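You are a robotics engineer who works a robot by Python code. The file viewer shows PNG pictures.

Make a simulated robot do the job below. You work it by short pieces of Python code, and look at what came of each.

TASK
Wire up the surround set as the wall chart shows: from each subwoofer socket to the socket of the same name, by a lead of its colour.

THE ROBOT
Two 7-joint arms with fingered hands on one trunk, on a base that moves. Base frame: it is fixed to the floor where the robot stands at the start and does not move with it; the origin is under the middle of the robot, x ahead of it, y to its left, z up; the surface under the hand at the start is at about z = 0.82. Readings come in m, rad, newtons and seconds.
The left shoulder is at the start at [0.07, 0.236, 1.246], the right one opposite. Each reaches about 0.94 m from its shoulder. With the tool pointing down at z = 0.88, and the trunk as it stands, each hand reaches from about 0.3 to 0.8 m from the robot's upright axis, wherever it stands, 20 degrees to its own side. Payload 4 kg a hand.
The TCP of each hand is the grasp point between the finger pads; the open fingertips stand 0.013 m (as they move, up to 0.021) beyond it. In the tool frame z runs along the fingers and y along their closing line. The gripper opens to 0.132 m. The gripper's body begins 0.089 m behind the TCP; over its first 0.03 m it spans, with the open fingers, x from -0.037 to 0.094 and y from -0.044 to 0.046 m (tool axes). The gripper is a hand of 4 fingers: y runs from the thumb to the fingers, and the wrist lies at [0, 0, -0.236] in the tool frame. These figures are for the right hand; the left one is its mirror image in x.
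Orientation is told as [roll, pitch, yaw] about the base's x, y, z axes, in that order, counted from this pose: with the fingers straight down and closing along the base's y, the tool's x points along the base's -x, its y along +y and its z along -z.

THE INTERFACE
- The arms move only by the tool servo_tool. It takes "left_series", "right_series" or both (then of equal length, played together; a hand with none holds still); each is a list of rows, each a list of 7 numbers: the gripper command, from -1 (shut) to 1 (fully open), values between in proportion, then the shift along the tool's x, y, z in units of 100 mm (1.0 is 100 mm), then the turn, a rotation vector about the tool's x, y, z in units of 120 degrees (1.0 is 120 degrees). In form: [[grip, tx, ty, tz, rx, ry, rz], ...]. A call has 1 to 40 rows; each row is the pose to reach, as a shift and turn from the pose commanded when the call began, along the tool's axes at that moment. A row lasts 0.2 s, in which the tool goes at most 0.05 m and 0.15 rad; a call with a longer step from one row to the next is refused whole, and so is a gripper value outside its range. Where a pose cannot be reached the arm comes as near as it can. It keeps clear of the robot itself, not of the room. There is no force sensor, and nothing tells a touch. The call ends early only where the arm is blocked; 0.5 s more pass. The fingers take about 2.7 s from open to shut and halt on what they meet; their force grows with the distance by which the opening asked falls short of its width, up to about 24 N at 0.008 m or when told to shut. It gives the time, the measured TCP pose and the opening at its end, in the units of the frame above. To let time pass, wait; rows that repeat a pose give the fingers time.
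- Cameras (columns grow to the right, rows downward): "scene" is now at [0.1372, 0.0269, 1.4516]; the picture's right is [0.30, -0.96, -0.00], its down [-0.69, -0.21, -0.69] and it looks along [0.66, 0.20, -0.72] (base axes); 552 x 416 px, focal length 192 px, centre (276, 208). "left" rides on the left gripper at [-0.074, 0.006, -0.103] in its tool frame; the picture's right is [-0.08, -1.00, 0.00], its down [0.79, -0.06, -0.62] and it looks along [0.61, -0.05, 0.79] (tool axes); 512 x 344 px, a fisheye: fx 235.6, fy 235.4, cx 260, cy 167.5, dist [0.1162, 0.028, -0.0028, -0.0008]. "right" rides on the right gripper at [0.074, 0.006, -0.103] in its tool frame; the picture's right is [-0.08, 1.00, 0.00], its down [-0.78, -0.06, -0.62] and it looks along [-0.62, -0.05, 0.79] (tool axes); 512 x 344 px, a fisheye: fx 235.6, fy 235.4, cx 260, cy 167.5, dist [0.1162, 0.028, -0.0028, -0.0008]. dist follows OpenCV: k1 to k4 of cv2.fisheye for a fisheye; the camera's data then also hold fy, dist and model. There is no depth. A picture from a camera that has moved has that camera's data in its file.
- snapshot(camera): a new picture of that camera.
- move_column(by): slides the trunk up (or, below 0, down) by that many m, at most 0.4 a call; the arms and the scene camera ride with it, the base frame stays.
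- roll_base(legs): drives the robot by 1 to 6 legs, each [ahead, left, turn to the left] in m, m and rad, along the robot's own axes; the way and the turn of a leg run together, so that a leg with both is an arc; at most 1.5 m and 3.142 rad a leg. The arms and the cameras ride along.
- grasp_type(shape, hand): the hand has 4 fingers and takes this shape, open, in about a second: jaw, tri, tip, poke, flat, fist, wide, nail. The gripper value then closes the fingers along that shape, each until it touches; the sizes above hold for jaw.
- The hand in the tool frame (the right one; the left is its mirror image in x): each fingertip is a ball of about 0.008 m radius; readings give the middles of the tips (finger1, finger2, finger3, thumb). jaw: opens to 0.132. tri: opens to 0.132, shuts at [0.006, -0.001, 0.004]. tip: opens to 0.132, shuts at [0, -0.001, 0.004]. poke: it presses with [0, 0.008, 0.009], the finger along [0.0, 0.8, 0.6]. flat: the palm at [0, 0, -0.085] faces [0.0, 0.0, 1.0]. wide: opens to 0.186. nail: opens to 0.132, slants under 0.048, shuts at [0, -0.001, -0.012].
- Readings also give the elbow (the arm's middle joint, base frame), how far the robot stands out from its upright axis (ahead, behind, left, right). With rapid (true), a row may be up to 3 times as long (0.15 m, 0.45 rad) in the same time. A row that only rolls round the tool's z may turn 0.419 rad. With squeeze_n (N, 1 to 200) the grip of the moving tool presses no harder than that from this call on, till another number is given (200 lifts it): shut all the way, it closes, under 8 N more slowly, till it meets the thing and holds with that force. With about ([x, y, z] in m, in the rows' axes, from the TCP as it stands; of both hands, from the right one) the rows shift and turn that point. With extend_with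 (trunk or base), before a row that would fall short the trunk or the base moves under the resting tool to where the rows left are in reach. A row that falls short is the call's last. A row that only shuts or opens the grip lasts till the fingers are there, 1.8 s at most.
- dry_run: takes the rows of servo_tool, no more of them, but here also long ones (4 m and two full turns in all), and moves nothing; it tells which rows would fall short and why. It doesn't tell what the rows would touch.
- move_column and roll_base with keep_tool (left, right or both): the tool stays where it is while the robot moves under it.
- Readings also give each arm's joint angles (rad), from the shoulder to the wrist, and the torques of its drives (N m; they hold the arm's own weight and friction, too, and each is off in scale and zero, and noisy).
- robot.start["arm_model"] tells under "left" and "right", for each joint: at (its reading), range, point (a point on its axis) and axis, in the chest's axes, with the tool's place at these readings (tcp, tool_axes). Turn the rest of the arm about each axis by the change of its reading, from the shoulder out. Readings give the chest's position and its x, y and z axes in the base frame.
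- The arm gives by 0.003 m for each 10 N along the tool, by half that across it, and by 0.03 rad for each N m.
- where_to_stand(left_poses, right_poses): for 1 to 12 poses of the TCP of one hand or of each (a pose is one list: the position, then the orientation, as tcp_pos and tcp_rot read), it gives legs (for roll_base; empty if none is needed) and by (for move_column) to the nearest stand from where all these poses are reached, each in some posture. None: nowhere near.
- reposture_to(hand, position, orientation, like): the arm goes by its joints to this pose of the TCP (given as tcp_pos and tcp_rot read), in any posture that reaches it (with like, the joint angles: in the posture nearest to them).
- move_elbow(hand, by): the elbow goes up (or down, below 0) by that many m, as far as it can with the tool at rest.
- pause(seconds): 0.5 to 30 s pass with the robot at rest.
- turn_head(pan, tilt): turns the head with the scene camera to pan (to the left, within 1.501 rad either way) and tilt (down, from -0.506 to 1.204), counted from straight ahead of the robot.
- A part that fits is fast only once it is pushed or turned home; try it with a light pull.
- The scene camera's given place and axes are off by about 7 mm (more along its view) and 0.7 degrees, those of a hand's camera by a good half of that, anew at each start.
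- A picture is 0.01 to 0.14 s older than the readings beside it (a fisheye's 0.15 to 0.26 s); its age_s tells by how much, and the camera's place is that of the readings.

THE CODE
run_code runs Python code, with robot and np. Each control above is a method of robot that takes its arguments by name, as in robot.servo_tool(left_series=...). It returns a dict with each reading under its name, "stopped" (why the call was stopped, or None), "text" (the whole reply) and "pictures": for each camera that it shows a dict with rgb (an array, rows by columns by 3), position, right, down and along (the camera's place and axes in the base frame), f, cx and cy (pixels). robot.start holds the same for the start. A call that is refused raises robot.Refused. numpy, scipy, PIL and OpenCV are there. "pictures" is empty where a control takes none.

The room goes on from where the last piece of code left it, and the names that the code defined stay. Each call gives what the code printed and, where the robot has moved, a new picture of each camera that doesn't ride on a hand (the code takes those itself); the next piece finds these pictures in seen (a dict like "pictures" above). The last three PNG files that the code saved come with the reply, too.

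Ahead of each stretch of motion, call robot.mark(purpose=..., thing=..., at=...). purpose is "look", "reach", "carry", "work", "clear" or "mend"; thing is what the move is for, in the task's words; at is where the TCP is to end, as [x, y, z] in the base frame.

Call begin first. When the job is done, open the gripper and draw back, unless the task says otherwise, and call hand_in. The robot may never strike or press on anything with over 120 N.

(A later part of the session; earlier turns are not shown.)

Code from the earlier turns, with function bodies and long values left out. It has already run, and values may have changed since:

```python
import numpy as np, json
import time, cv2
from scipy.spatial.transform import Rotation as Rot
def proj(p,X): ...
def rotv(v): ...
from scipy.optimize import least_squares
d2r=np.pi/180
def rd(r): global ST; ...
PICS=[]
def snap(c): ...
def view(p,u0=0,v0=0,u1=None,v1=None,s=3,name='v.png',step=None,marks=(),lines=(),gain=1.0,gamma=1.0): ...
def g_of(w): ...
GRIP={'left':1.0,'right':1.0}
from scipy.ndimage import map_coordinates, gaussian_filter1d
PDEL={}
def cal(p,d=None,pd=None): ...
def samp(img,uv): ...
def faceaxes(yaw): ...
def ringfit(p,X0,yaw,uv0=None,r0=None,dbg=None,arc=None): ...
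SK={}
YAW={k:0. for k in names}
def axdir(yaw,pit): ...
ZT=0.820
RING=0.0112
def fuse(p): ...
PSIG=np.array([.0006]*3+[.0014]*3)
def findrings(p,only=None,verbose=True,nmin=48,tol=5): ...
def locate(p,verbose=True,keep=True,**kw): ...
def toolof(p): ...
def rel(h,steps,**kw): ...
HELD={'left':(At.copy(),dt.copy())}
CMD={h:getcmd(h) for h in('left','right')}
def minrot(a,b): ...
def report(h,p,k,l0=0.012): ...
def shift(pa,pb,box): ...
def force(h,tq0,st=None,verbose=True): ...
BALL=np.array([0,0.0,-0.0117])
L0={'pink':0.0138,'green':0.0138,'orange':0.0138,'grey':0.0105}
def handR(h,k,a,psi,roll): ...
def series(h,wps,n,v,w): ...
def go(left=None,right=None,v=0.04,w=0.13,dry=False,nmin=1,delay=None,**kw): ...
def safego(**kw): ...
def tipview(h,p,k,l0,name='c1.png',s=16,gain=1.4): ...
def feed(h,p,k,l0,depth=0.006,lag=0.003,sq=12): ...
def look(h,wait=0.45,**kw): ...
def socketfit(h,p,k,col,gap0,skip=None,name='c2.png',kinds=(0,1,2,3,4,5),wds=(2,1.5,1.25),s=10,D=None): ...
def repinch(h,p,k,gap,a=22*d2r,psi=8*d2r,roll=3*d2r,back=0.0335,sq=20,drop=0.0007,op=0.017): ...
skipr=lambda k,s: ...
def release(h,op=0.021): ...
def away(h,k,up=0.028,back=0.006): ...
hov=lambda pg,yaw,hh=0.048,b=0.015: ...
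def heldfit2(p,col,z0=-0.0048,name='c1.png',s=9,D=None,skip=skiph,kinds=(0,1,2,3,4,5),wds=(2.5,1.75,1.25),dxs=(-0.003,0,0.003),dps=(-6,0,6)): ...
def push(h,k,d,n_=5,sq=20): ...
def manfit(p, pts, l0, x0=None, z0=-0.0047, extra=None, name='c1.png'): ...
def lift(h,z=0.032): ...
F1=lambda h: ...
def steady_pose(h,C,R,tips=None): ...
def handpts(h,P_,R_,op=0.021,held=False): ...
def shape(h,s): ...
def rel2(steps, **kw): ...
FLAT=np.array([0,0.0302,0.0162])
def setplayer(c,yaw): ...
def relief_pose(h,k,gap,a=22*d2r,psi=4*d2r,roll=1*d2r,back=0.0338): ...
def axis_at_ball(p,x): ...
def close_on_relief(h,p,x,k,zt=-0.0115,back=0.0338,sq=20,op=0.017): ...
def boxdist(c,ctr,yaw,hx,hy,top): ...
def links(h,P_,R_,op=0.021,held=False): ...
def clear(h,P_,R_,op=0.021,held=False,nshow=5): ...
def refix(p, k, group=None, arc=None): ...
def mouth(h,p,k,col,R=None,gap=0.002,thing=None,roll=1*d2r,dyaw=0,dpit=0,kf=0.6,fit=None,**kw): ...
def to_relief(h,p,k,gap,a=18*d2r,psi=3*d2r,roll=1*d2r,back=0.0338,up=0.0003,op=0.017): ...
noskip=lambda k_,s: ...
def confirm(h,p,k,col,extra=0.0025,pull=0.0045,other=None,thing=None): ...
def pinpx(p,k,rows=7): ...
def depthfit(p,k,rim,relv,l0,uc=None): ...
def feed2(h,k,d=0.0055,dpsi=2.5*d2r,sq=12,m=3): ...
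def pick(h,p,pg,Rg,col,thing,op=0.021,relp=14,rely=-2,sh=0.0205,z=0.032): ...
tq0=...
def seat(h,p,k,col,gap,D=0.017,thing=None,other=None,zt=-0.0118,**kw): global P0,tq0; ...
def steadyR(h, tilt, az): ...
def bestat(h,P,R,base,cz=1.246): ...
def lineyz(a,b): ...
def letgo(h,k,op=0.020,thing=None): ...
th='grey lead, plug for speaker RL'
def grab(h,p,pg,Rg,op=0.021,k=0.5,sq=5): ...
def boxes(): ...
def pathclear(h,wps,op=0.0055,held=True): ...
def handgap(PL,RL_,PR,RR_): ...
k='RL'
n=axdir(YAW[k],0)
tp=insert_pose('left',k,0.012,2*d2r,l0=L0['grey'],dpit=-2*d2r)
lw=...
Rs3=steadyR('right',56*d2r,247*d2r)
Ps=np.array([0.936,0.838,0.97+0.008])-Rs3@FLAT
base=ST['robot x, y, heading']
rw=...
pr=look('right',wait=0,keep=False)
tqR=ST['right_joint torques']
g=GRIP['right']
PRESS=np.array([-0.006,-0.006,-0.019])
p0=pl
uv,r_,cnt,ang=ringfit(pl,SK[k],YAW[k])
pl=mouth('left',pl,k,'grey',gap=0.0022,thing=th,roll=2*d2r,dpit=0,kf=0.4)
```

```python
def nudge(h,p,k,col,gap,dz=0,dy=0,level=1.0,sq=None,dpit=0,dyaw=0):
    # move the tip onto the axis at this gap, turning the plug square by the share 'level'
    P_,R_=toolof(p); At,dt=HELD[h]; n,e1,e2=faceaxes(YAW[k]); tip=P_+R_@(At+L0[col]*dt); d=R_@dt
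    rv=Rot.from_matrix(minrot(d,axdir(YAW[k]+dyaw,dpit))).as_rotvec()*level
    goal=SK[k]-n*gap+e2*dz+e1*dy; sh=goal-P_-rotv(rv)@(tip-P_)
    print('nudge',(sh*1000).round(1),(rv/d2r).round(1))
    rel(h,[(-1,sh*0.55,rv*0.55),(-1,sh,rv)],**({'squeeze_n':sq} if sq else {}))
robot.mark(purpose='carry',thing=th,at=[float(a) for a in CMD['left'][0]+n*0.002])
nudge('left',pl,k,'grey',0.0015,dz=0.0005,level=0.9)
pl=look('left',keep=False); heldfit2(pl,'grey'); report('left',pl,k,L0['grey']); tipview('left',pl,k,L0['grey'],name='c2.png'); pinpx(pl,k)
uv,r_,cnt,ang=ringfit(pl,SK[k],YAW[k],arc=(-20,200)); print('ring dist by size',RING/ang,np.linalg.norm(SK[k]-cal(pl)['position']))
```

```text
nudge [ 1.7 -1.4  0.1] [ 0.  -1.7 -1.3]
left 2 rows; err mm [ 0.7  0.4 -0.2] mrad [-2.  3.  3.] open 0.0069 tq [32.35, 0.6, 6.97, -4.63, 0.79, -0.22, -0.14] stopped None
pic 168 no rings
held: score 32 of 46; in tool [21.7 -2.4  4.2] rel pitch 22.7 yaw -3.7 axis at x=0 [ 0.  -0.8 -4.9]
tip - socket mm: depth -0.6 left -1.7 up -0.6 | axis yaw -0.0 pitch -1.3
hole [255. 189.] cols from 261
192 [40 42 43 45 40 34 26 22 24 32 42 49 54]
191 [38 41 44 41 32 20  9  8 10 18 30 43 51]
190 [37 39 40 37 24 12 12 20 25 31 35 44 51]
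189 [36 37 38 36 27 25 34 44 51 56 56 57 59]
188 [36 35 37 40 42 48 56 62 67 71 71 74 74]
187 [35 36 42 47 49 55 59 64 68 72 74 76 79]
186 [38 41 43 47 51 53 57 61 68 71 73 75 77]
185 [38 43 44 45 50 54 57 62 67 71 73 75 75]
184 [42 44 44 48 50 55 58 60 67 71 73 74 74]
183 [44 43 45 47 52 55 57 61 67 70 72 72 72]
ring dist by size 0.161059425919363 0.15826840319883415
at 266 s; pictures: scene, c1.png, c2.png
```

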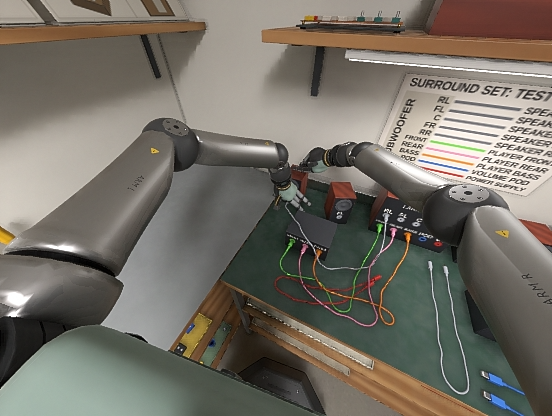

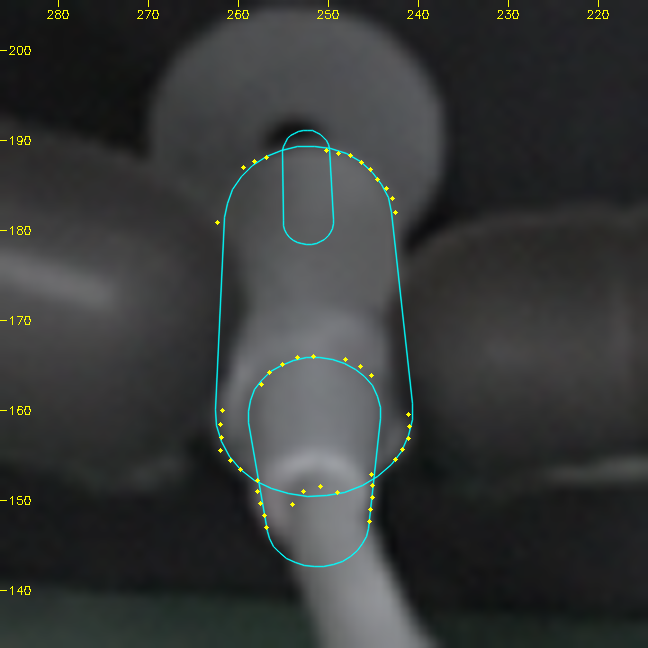

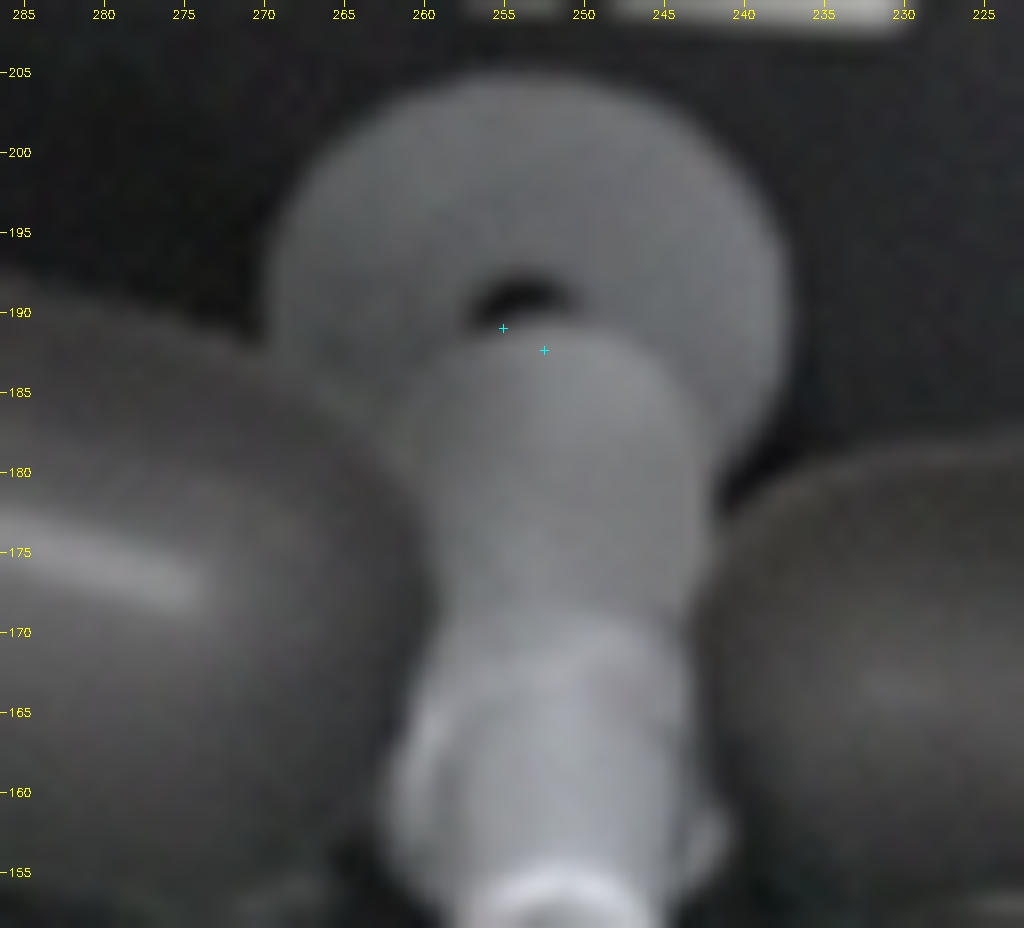

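```python
def relocate(p,k,arc=(-15,195),size_w=0.0):
    h=p['cam']; pd0=PDEL.get(p['id'],np.zeros(6)).copy()
    uv,r_,cnt,ang=ringfit(p,SK[k],YAW[k],arc=arc)
    ob={a:o for a,o in findrings(p).items() if a!=k}; X=np.array([SK[k]]+[SK[a] for a in ob]); U=np.array([uv]+[ob[a][0] for a in ob]); S_=np.array([0.05]+[np.hypot(ob[a][1],0.25) for a in ob])[:,None]
    s=least_squares(lambda d:np.r_[((proj(cal(p,pd=d),X)-U)/S_).ravel(),d/PSIG],pd0,x_scale=1e-3); PDEL[p['id']]=s.x
    print('pic',p['id'],'ring',uv.round(1),'n',cnt,'others',list(ob),'pd',(s.x*1000).round(1),'dist %.1f by size %.1f'%(np.linalg.norm(SK[k]-cal(p)['position'])*1000,RING/ang*1000)); return p
def look2(h,k,col,**kw):
    time.sleep(0.45); p=locate(fuse(snap(h)),keep=False,verbose=False); relocate(p,k); heldfit2(p,col,**kw); report(h,p,k,L0[col]); tipview(h,p,k,L0[col],name='c2.png'); return p
for i in (140,141,151,129,167): 
    p=PICS[i]; kk={140:'sRL',141:'sRL',151:'sBASS',129:'pBASS',167:'RL'}[i]; relocate(p,kk)
relocate(pl,k); heldfit2(pl,'grey',name=None); report('left',pl,k,L0['grey'])
```

```text
pic 140 ring [253.  199.3] n 60 others ['FL', 'sBASS', 'sDC', 'sREAR', 'sRR'] pd [-0.5  0.3  0.  -0.   0.   0.4] dist 153.9 by size 154.5
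pic 141 ring [252.1 195.6] n 60 others ['FL', 'sBASS', 'sDC', 'sREAR', 'sRR'] pd [-0.7  0.2  0.4 -1.7 -0.1  0.6] dist 151.0 by size 151.7
pic 151 ring [252.3 201.2] n 60 others ['sRL'] pd [-0.7 -0.4 -0.4 -0.2  0.5 -0.1] dist 157.8 by size 159.0
pic 129 ring [248.5 198.7] n 58 others ['sBASS', 'sC', 'sDC', 'sFR', 'sPOD'] pd [-0.4 -0.1  0.4 -0.9 -0.9 -1.1] dist 153.2 by size 153.6
pic 167 ring [249.1 191.2] n 60 others [] pd [-0.   0.6 -0.   0.2  0.   0.4] dist 160.0 by size 160.9
pic 168 ring [253.7 189.5] n 57 others [] pd [-0.1  0.8 -0.3  0.3  0.3  0.6] dist 158.3 by size 161.2
held: score 31 of 46; in tool [21.6 -2.4  4.2] rel pitch 23.1 yaw -3.7 axis at x=0 [ 0.  -0.9 -5. ]
tip - socket mm: depth -0.8 left -0.8 up -1.1 | axis yaw -0.0 pitch -1.8
at 266 s; pictures: none, as the robot has not moved
```

```python
nudge('left',pl,k,'grey',0.0014,dz=0.0008,dy=0.0002,level=0.8)
pl=look2('left',k,'grey'); pinpx(pl,k)
```

```text
nudge [-0.5  1.   1.1] [ 0.  -1.4  0. ]
left 2 rows; err mm [1.  0.9 0.2] mrad [-3.  9.  1.] open 0.0069 tq [32.29, 0.52, 7.25, -3.71, 0.86, -0.21, -0.14] stopped None
pic 169 ring [251.8 187.2] n 56 others [] pd [-0.4  0.2 -0.8  0.1  0.8  0.1] dist 159.3 by size 161.2
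held: score 26 of 43; in tool [21.6 -2.   4.3] rel pitch 23.1 yaw -2.8 axis at x=0 [ 0.  -0.9 -4.9]
tip - socket mm: depth -1.0 left 0.1 up 0.6 | axis yaw -0.9 pitch -0.7
hole [251.8 187.2] cols from 258
191 [42 42 43 43 42 40 40 42 46 49 51 52 51]
190 [41 41 43 40 39 41 43 43 44 48 50 51 52]
189 [41 41 42 44 47 51 55 55 51 52 54 55 53]
188 [39 43 47 51 54 59 63 66 67 67 65 62 56]
187 [40 44 49 53 57 61 66 67 69 70 70 69 63]
186 [41 45 48 52 56 61 64 67 69 69 70 69 65]
185 [41 45 47 52 55 60 63 65 67 67 68 67 65]
184 [41 44 47 53 55 58 61 62 64 67 66 65 65]
183 [43 44 48 52 54 57 61 62 63 63 63 62 62]
182 [43 46 48 53 55 56 59 60 60 61 60 59 58]
at 267 s; pictures: scene, c1.png, c2.png
```

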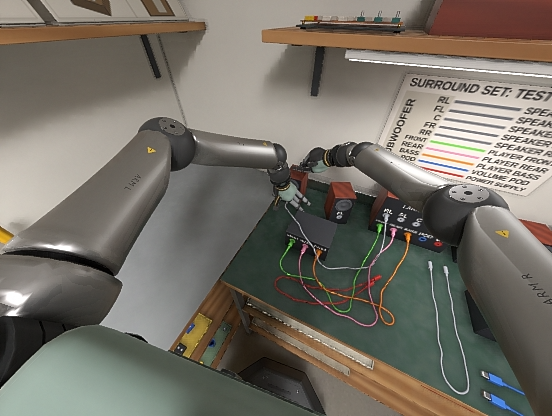

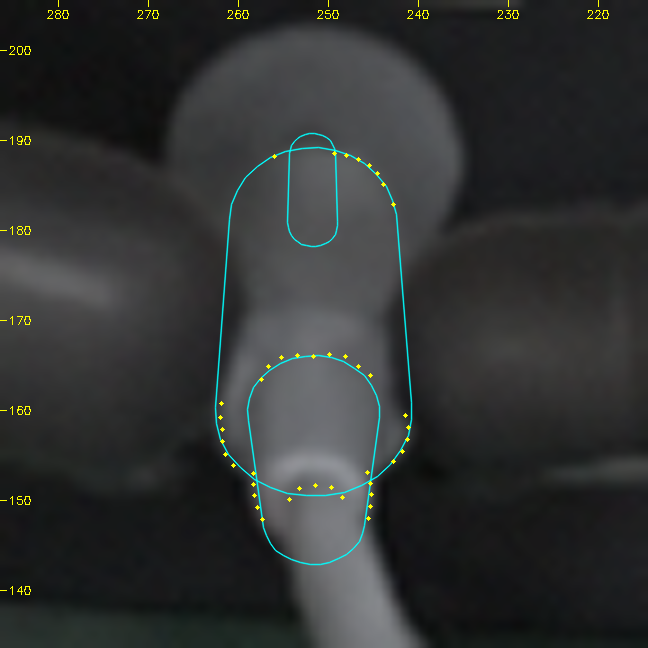

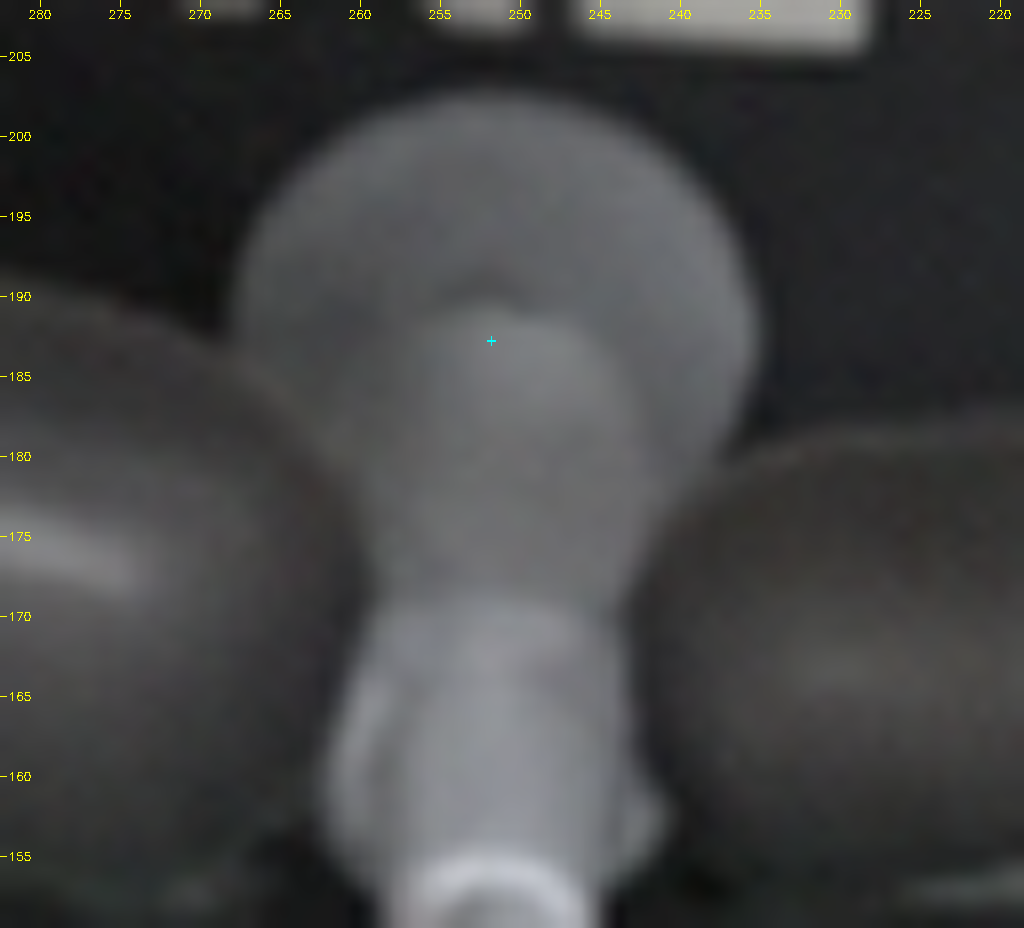

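```python
def probe(h,p,k,col,d=0.0045,lat=(0,0),sq=7,thing=None):
    global tq0
    n,e1,e2=faceaxes(YAW[k]); tq0=ST[h+'_joint torques']; P0=toolof(p)[0]; l=e1*lat[0]+e2*lat[1]
    robot.mark(purpose='work',thing=thing,at=[float(a) for a in CMD[h][0]+n*0.009])
    rel(h,[(-1,n*d*0.45+l),(-1,n*d+l)],squeeze_n=sq); force(h,tq0)
    p2=look2(h,k,col); print('travel',((toolof(p2)[0]-P0)*1000).round(1),'plug px shift',shift(p,p2,(245,145,259,172))); return p2
pl=probe('left',pl,k,'grey',lat=(0,-0.0002),thing='grey lead, plug into speaker RL')
```

```text
left 2 rows; err mm [-0.4  0.7 -0.4] mrad [-3.  9.  1.] open 0.0065 tq [33.38, 1.27, 7.47, -3.04, 0.88, -0.35, -0.12] stopped None
force on world N [-0.3  0.3  1.4] res [ 0.24  0.55 -0.03  0.91  0.01 -0.06  0.02]
pic 170 ring [253.8 185.4] n 53 others [] pd [-0.3 -0.2 -0.5 -0.1  0.5 -0.2] dist 156.7 by size 158.3
held: score 36 of 48; in tool [21.8 -2.6  4.1] rel pitch 22.3 yaw -4.3 axis at x=0 [ 0.  -0.9 -4.8]
tip - socket mm: depth 1.9 left -0.4 up 1.0 | axis yaw 0.5 pitch 0.0
travel [ 2.8 -1.3  0.1] plug px shift (array([-0.35, -0.04]), 0.971)
at 268 s; pictures: scene, c1.png, c2.png
```

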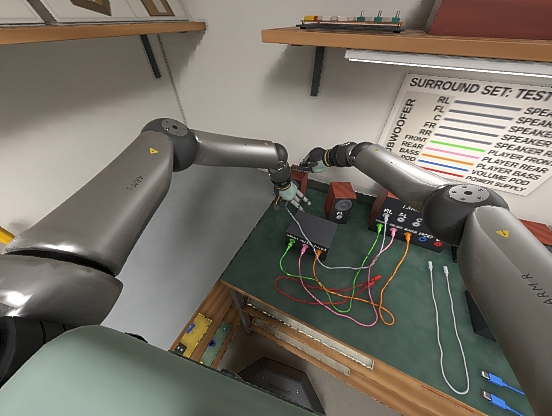

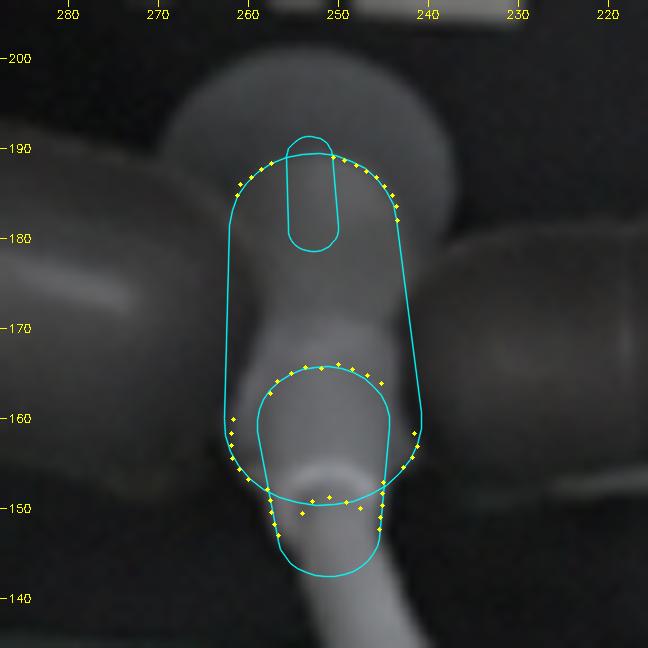

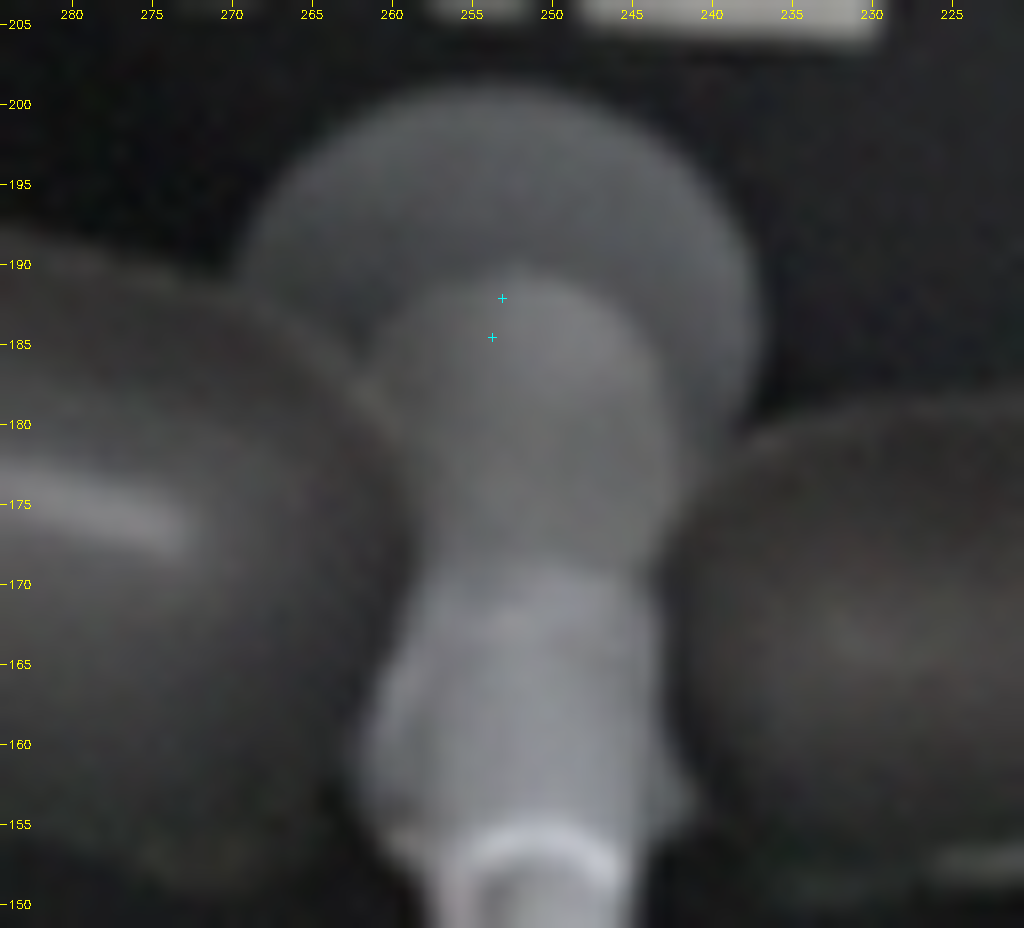

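```python
p0=pl; P0=toolof(pl)[0]
rel('left',[(-1,n*0.0062*f+np.array([0,0.0005,-0.0003])*f) for f in(0.35,0.7,1)],squeeze_n=12); force('left',tq0); force('right',tqR)
pl=look2('left',k,'grey'); print('travel',((toolof(pl)[0]-P0)*1000).round(1),'plug px shift',shift(p0,pl,(245,145,259,172)))
```

```text
left 3 rows; err mm [-4.3  1.  -0.4] mrad [-2.  9. -0.] open 0.006 tq [35.83, 0.81, 7.79, -6.62, 2.38, -1.51, -0.13] stopped None
force on world N [ 8.  -0.7 -0. ] res [ 0.55 -0.06 -0.54 -0.25  0.03  0.05  0.01]
force on world N [ -2.4  -0.6 -20.5] res [-0.26  0.58 -0.58  0.34  0.06  0.01 -0.03]
pic 171 ring [252.8 184.5] n 47 others [] pd [-0.1  0.  -0.2  0.   0.2  0. ] dist 153.9 by size 154.9
held: score 25 of 44; in tool [21.4 -2.   3.6] rel pitch 21.8 yaw -3.0 axis at x=0 [ 0.  -0.8 -5. ]
tip - socket mm: depth 4.1 left -0.7 up 0.7 | axis yaw -0.8 pitch 0.5
travel [ 2.8  0.6 -0.7] plug px shift (array([ 0.52, -1.26]), 0.963)
at 269 s; pictures: scene, c1.png, c2.png
```

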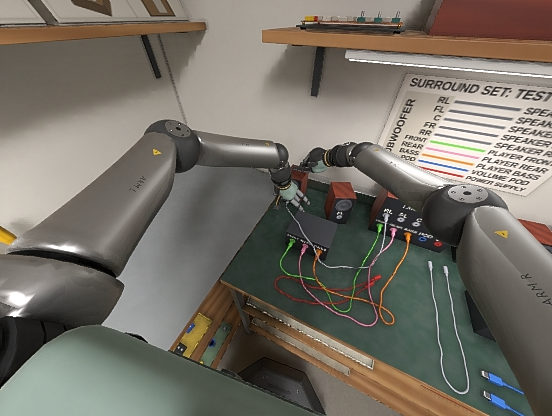

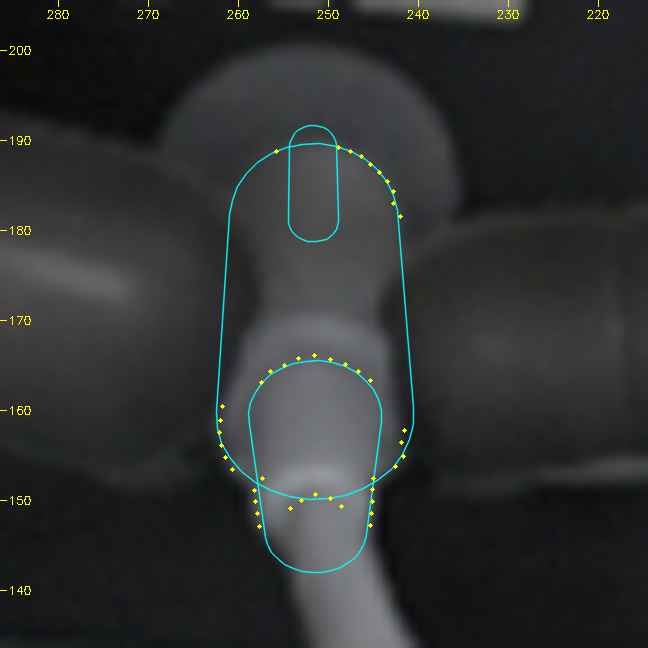

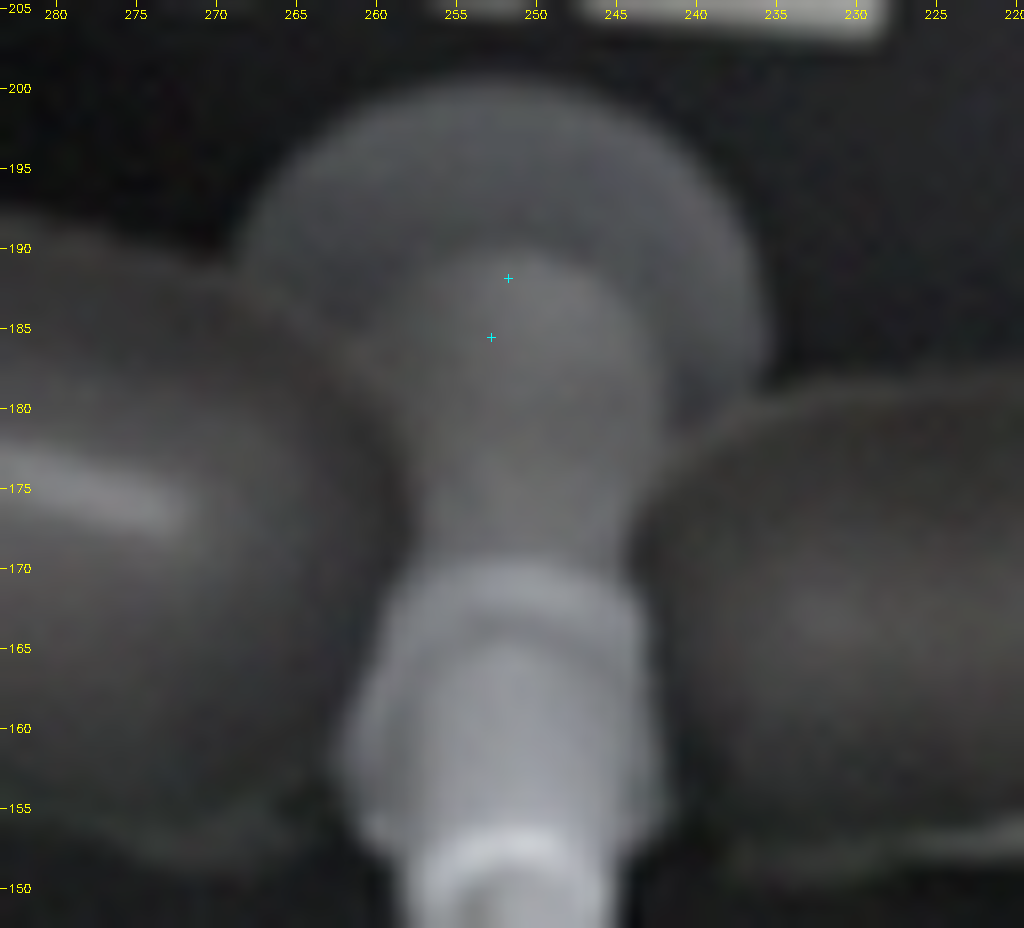

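```python
_cor=close_on_relief
def close_on_relief(h,p,x,k,zt=-0.0118,back=0.0338,sq=20,op=0.017):
    ax,bk=axis_at_ball(p,x); P_,R_=toolof(p); n=axdir(YAW[k],0)
    sh=R_@np.array([0,(ax[1]+0.0005)*0.55,(ax[2]-zt)*0.7]); sh=sh-(sh@n)*n; sh=sh+n*np.clip(bk-back,-0.004,0.004)*0.8
    print('shift',(sh*1000).round(1))
    return rel(h,[(g_of(op),sh),(-1,sh)] if np.linalg.norm(sh)>0.0006 else [(-1,(0,0,0))],squeeze_n=sq)
pl,ok=seat('left',pl,k,'grey',0.0062,D=0.018,thing='grey lead, press plug home in speaker RL',other=('right',-n*0.003+np.array([0,0,-0.002])),a=17*d2r,psi=1*d2r,roll=2*d2r)
force('right',tqR); print(ok)
if ok: pl=confirm('left',pl,k,'grey',extra=0,pull=0.003,other=('right',n*0.004),thing='grey lead, light pull on the plug in speaker RL')
```

```text
left 4 rows; err mm [-0.4 -0.3 -0.1] mrad [-4.  4. -2.] open 0.0172 tq [33.52, 0.3, 6.74, -3.59, 0.56, -0.13, -0.08] stopped None
pic 172 pd [-0.2  0.  -0.3  0.   0.3  0. ] {'RL': [0.0, -0.0]}
fit A [0.8655 0.8402 0.8652] yaw 1.5 pit -6.0 {} n 11 med 0.08 out 1 sd [2.53 0.21 0.61] [0.7 1.9]
  score 8 gap 8.1 mm; in tool [31.5 -0.  -2.7]
axis at ball plane [  0.    1.3 -16.3] ball behind shoulder 32.5
axis at ball plane [  0.    1.3 -16.3] ball behind shoulder 32.5
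shift [-0.4 -0.9  3. ]
left 2 rows; err mm [-0.6  0.4 -1. ] mrad [-4.  4. -2.] open 0.0001 tq [32.85, 0.54, 6.75, -3.53, 0.67, -0.1, -0.11] stopped None
pic 173 pd [-0.1  0.2 -0.1  0.1  0.1  0.1] {'RL': [0.0, -0.0]}
fit A [0.8535 0.8405 0.8664] yaw -0.1 pit -5.8 {} n 6 med 0.14 out 0 sd [1.46 0.16 0.68] [1.2 0.7]
  score 4 gap 20.2 mm; in tool [19.5 -1.  -5.6]
axis at ball plane [  0.   -0.8 -14. ] ball behind shoulder 20.4
back to axis [-0.   0.3 -1. ]
left 6 rows; err mm [-0.1  0.3 -0.7] open 0.0001 stopped None
right 6 rows; err mm [ 4.2  0.2 16. ] open 0.0001 stopped None
force on world N [ 0.5 -0.4 -1.6] res [ 0.45 -0.19 -0.84 -0.65  0.04  0.09 -0.09]
pic 174 no rings
fit A [0.8742 0.8405 0.8642] yaw 4.5 pit -0.0 {} n 6 med 0.22 out 0 sd [3.26 0.47 0.4 ] [1.2 4.5]
  score 4 gap -0.6 mm; in tool [21.5 -0.6 -3. ]
axis at ball plane [ 0.   1.3 -9.6] ball behind shoulder 23.1
travel [18.1  0.4 -0.3] ball from face 22.5
force on world N [ -5.7  -0.  -23.3] res [-0.09  1.24 -0.21  1.21  0.05 -0.04  0.06]
False
at 273 s; pictures: scene, v.png, c1.png, c2.png
```

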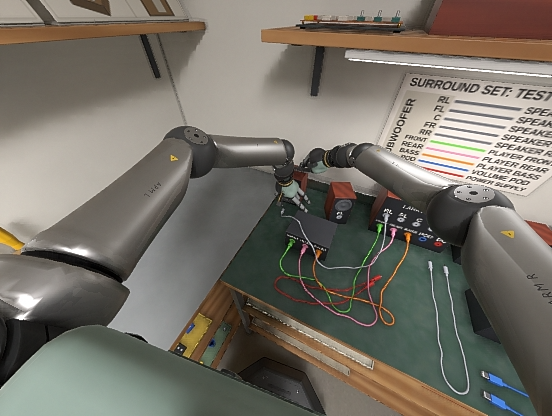

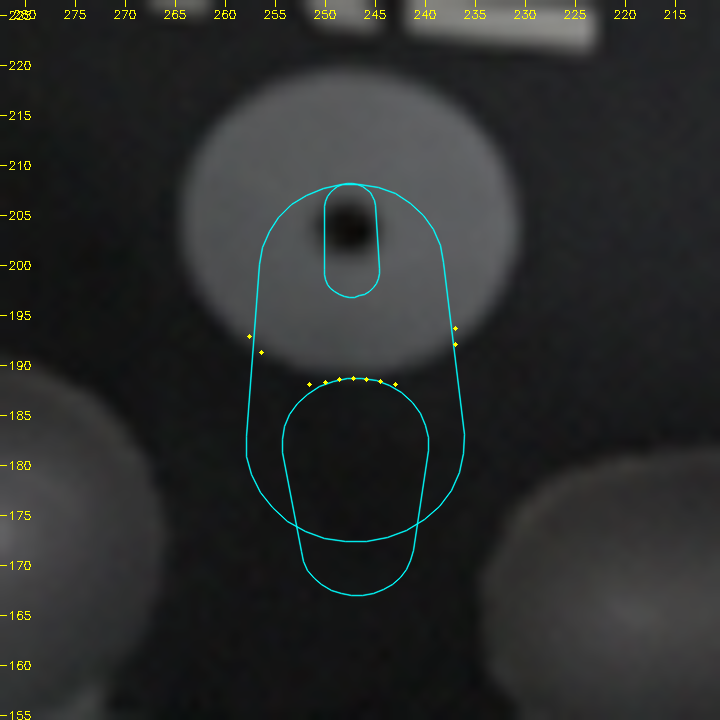

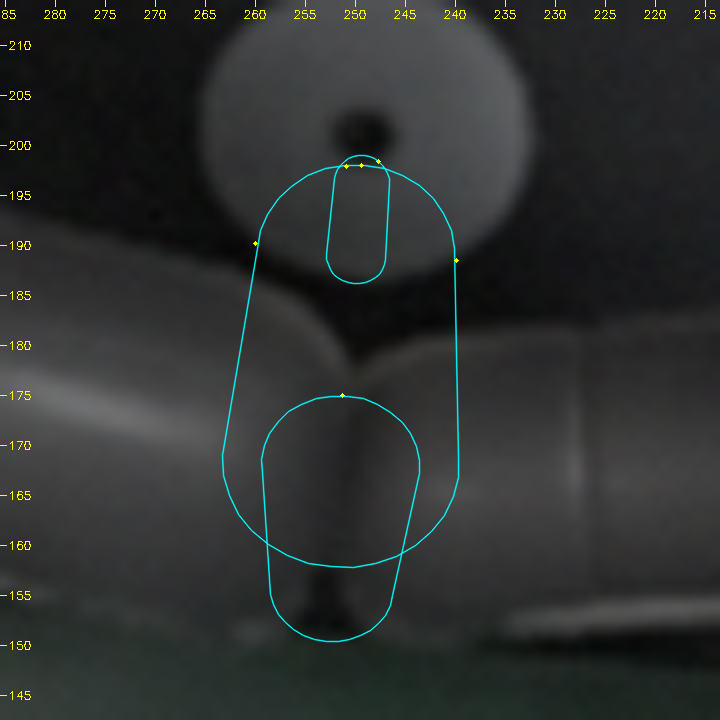

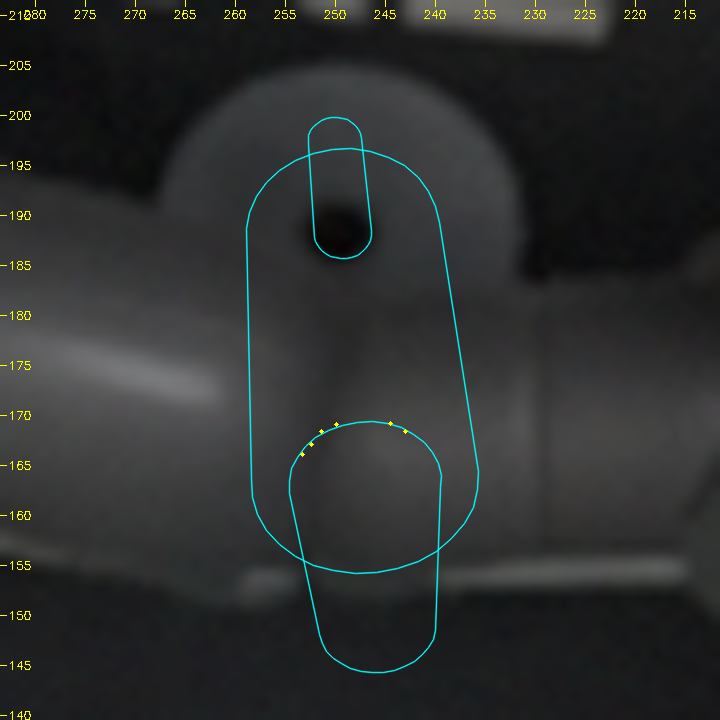

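```python
view(pl,s=2,name='c1.png',gamma=0.7); view(PICS[172],s=2,name='c2.png',gamma=0.7)
ps=snap('scene'); view(ps,230,150,400,330,6,name='v.png')
```

```text
at 273 s; pictures: c1.png, c2.png, v.png
```

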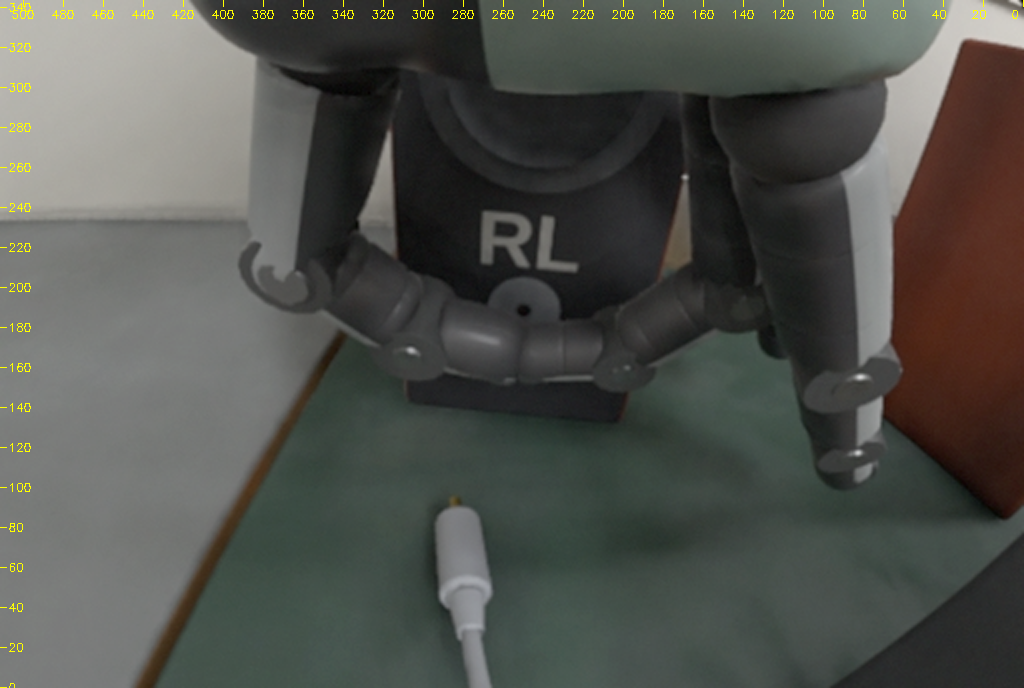

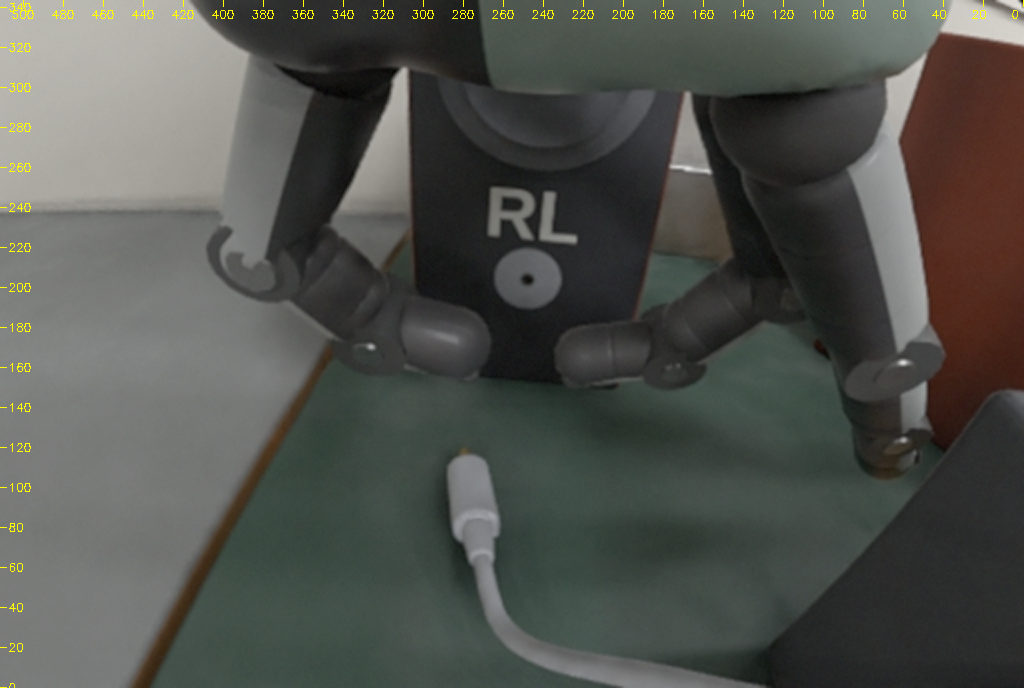

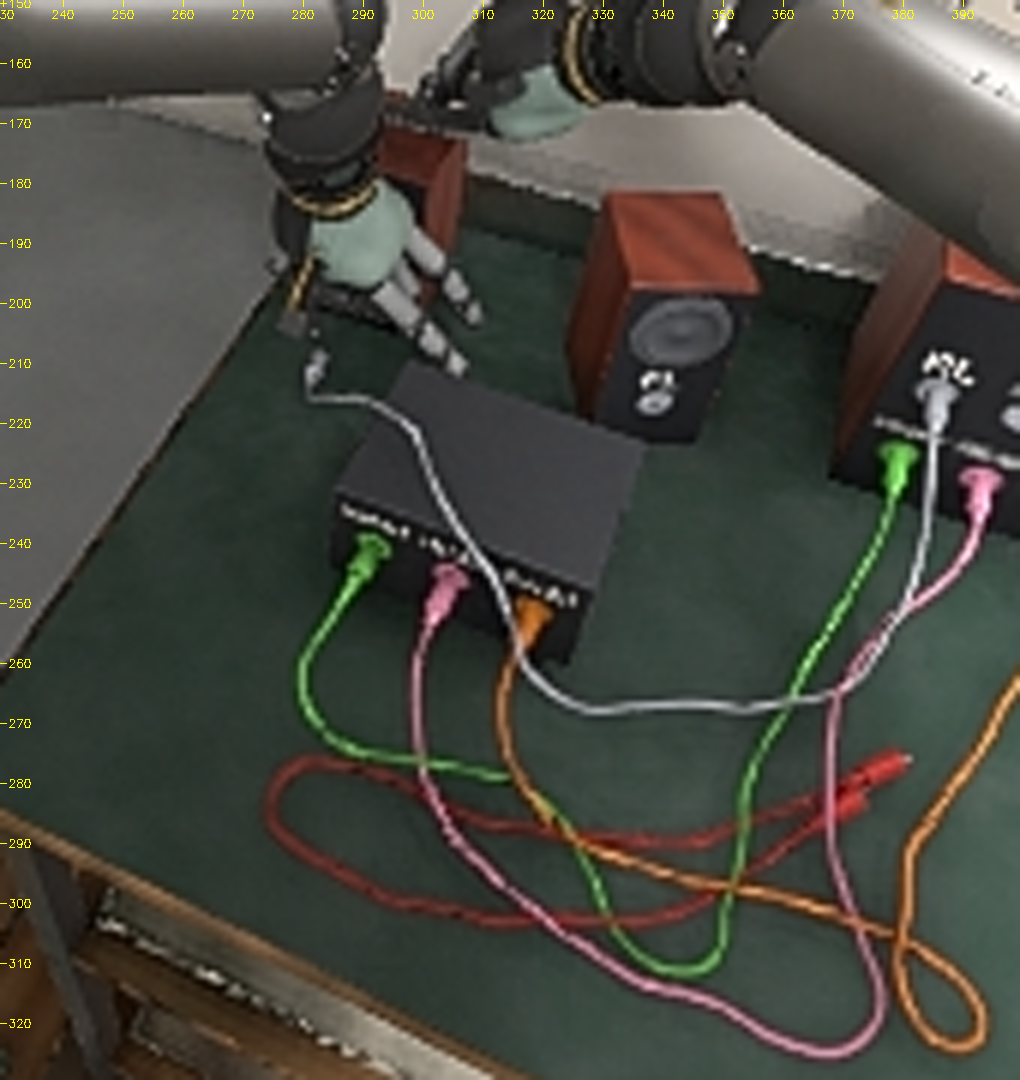

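```python
for i in (124,125,127,149,163,165,166,172,173):
    p=PICS[i]; q=cal(p); uv,r_,cnt,ang=ringfit(p,SK['RL'],YAW['RL']); print(i,'dist %.1f size %.1f n %d'%(np.linalg.norm(SK['RL']-q['position'])*1000,RING/ang*1000,cnt),'pd',(PDEL[i]*1000).round(1),'mean lum',p['rgb'][int(uv[1])+8,int(uv[0])].mean().round(0))
def edgeline(p,X0,dirv,across,ts,w=0.004,sign=1):
    q=cal(p); img=p['rgb'].astype(float)@np.array([0.3,0.59,0.11]); out=[]
    for t in ts:
        rr=np.linspace(-w,w,41); I=samp(img,proj(q,X0+dirv*t+rr[:,None]*across)[None])[0]; G=sign*np.gradient(gaussian_filter1d(I,2)); j=G[1:-1].argmax()+1
        a,b,c=G[j-1:j+2]; out.append(np.interp(j+0.5*(a-c)/min(a-2*b+c,-1e-9),np.arange(41),rr))
    return np.array(out)*1000
n,e1,e2=faceaxes(YAW['RL']); B0=SK['RL'].copy(); B0[2]=ZT
for i in (124,125,148,174):
    print(i,'bottom edge offset along n',edgeline(PICS[i],B0,e1,n,np.linspace(-0.033,0.033,7),w=0.008,sign=-1).round(1))
view(PICS[171],225,140,280,210,12,'c1.png',gamma=0.6,gain=1.3); view(PICS[169],225,140,280,210,12,'c2.png',gamma=0.6,gain=1.3)
for a,b in ((169,170),(170,171),(171,172),(166,172)): print(a,b,((toolof(PICS[b])[0]-toolof(PICS[a])[0])*1000).round(1))
```

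```text
124 dist 193.5 size 194.3 n 68 pd [-0.4  0.1 -0.4  0.   0.6  0.1] mean lum 104.0
125 dist 185.7 size 187.7 n 71 pd [ 0.3 -0.4  0.4 -0.1 -0.5 -0.4] mean lum 64.0
127 dist 171.3 size 173.5 n 64 pd [-0.2  1.  -0.3  0.3  0.3  0.7] mean lum 63.0
149 dist 177.8 size 179.0 n 72 pd [-0.  -0.1  0.  -0.  -0.  -0. ] mean lum 98.0
163 dist 165.4 size 167.6 n 68 pd [-0.5  0.4 -1.1  0.2  0.9  0.3] mean lum 55.0
165 dist 165.7 size 168.3 n 71 pd [-0.3 -0.4 -0.7 -0.2  0.6 -0.3] mean lum 53.0
166 dist 166.8 size 168.5 n 68 pd [-0.1  0.7 -0.2  0.3  0.2  0.5] mean lum 60.0
172 dist 158.2 size 159.1 n 71 pd [-0.2  0.  -0.3  0.   0.3  0. ] mean lum 65.0
173 dist 158.9 size 161.0 n 71 pd [-0.1  0.2 -0.1  0.1  0.1  0.1] mean lum 50.0
124 bottom edge offset along n [0.5 0.2 1.  0.7 0.9 1.6 1.3]
125 bottom edge offset along n [ 1.2  0.7  1.5  1.   1.5  1.9 -7. ]
148 bottom edge offset along n [2.8 2.7 2.9 3.3 5.3 4.3 4.3]
174 bottom edge offset along n [1.2 1.3 1.6 1.9 1.9 2.6 2.8]
169 170 [ 2.8 -1.3  0.1]
170 171 [ 2.8  0.6 -0.7]
171 172 [-10.1   1.   -6.9]
166 172 [ 8.7 -0.6 -5.9]
at 273 s; pictures: c1.png, c2.png
```

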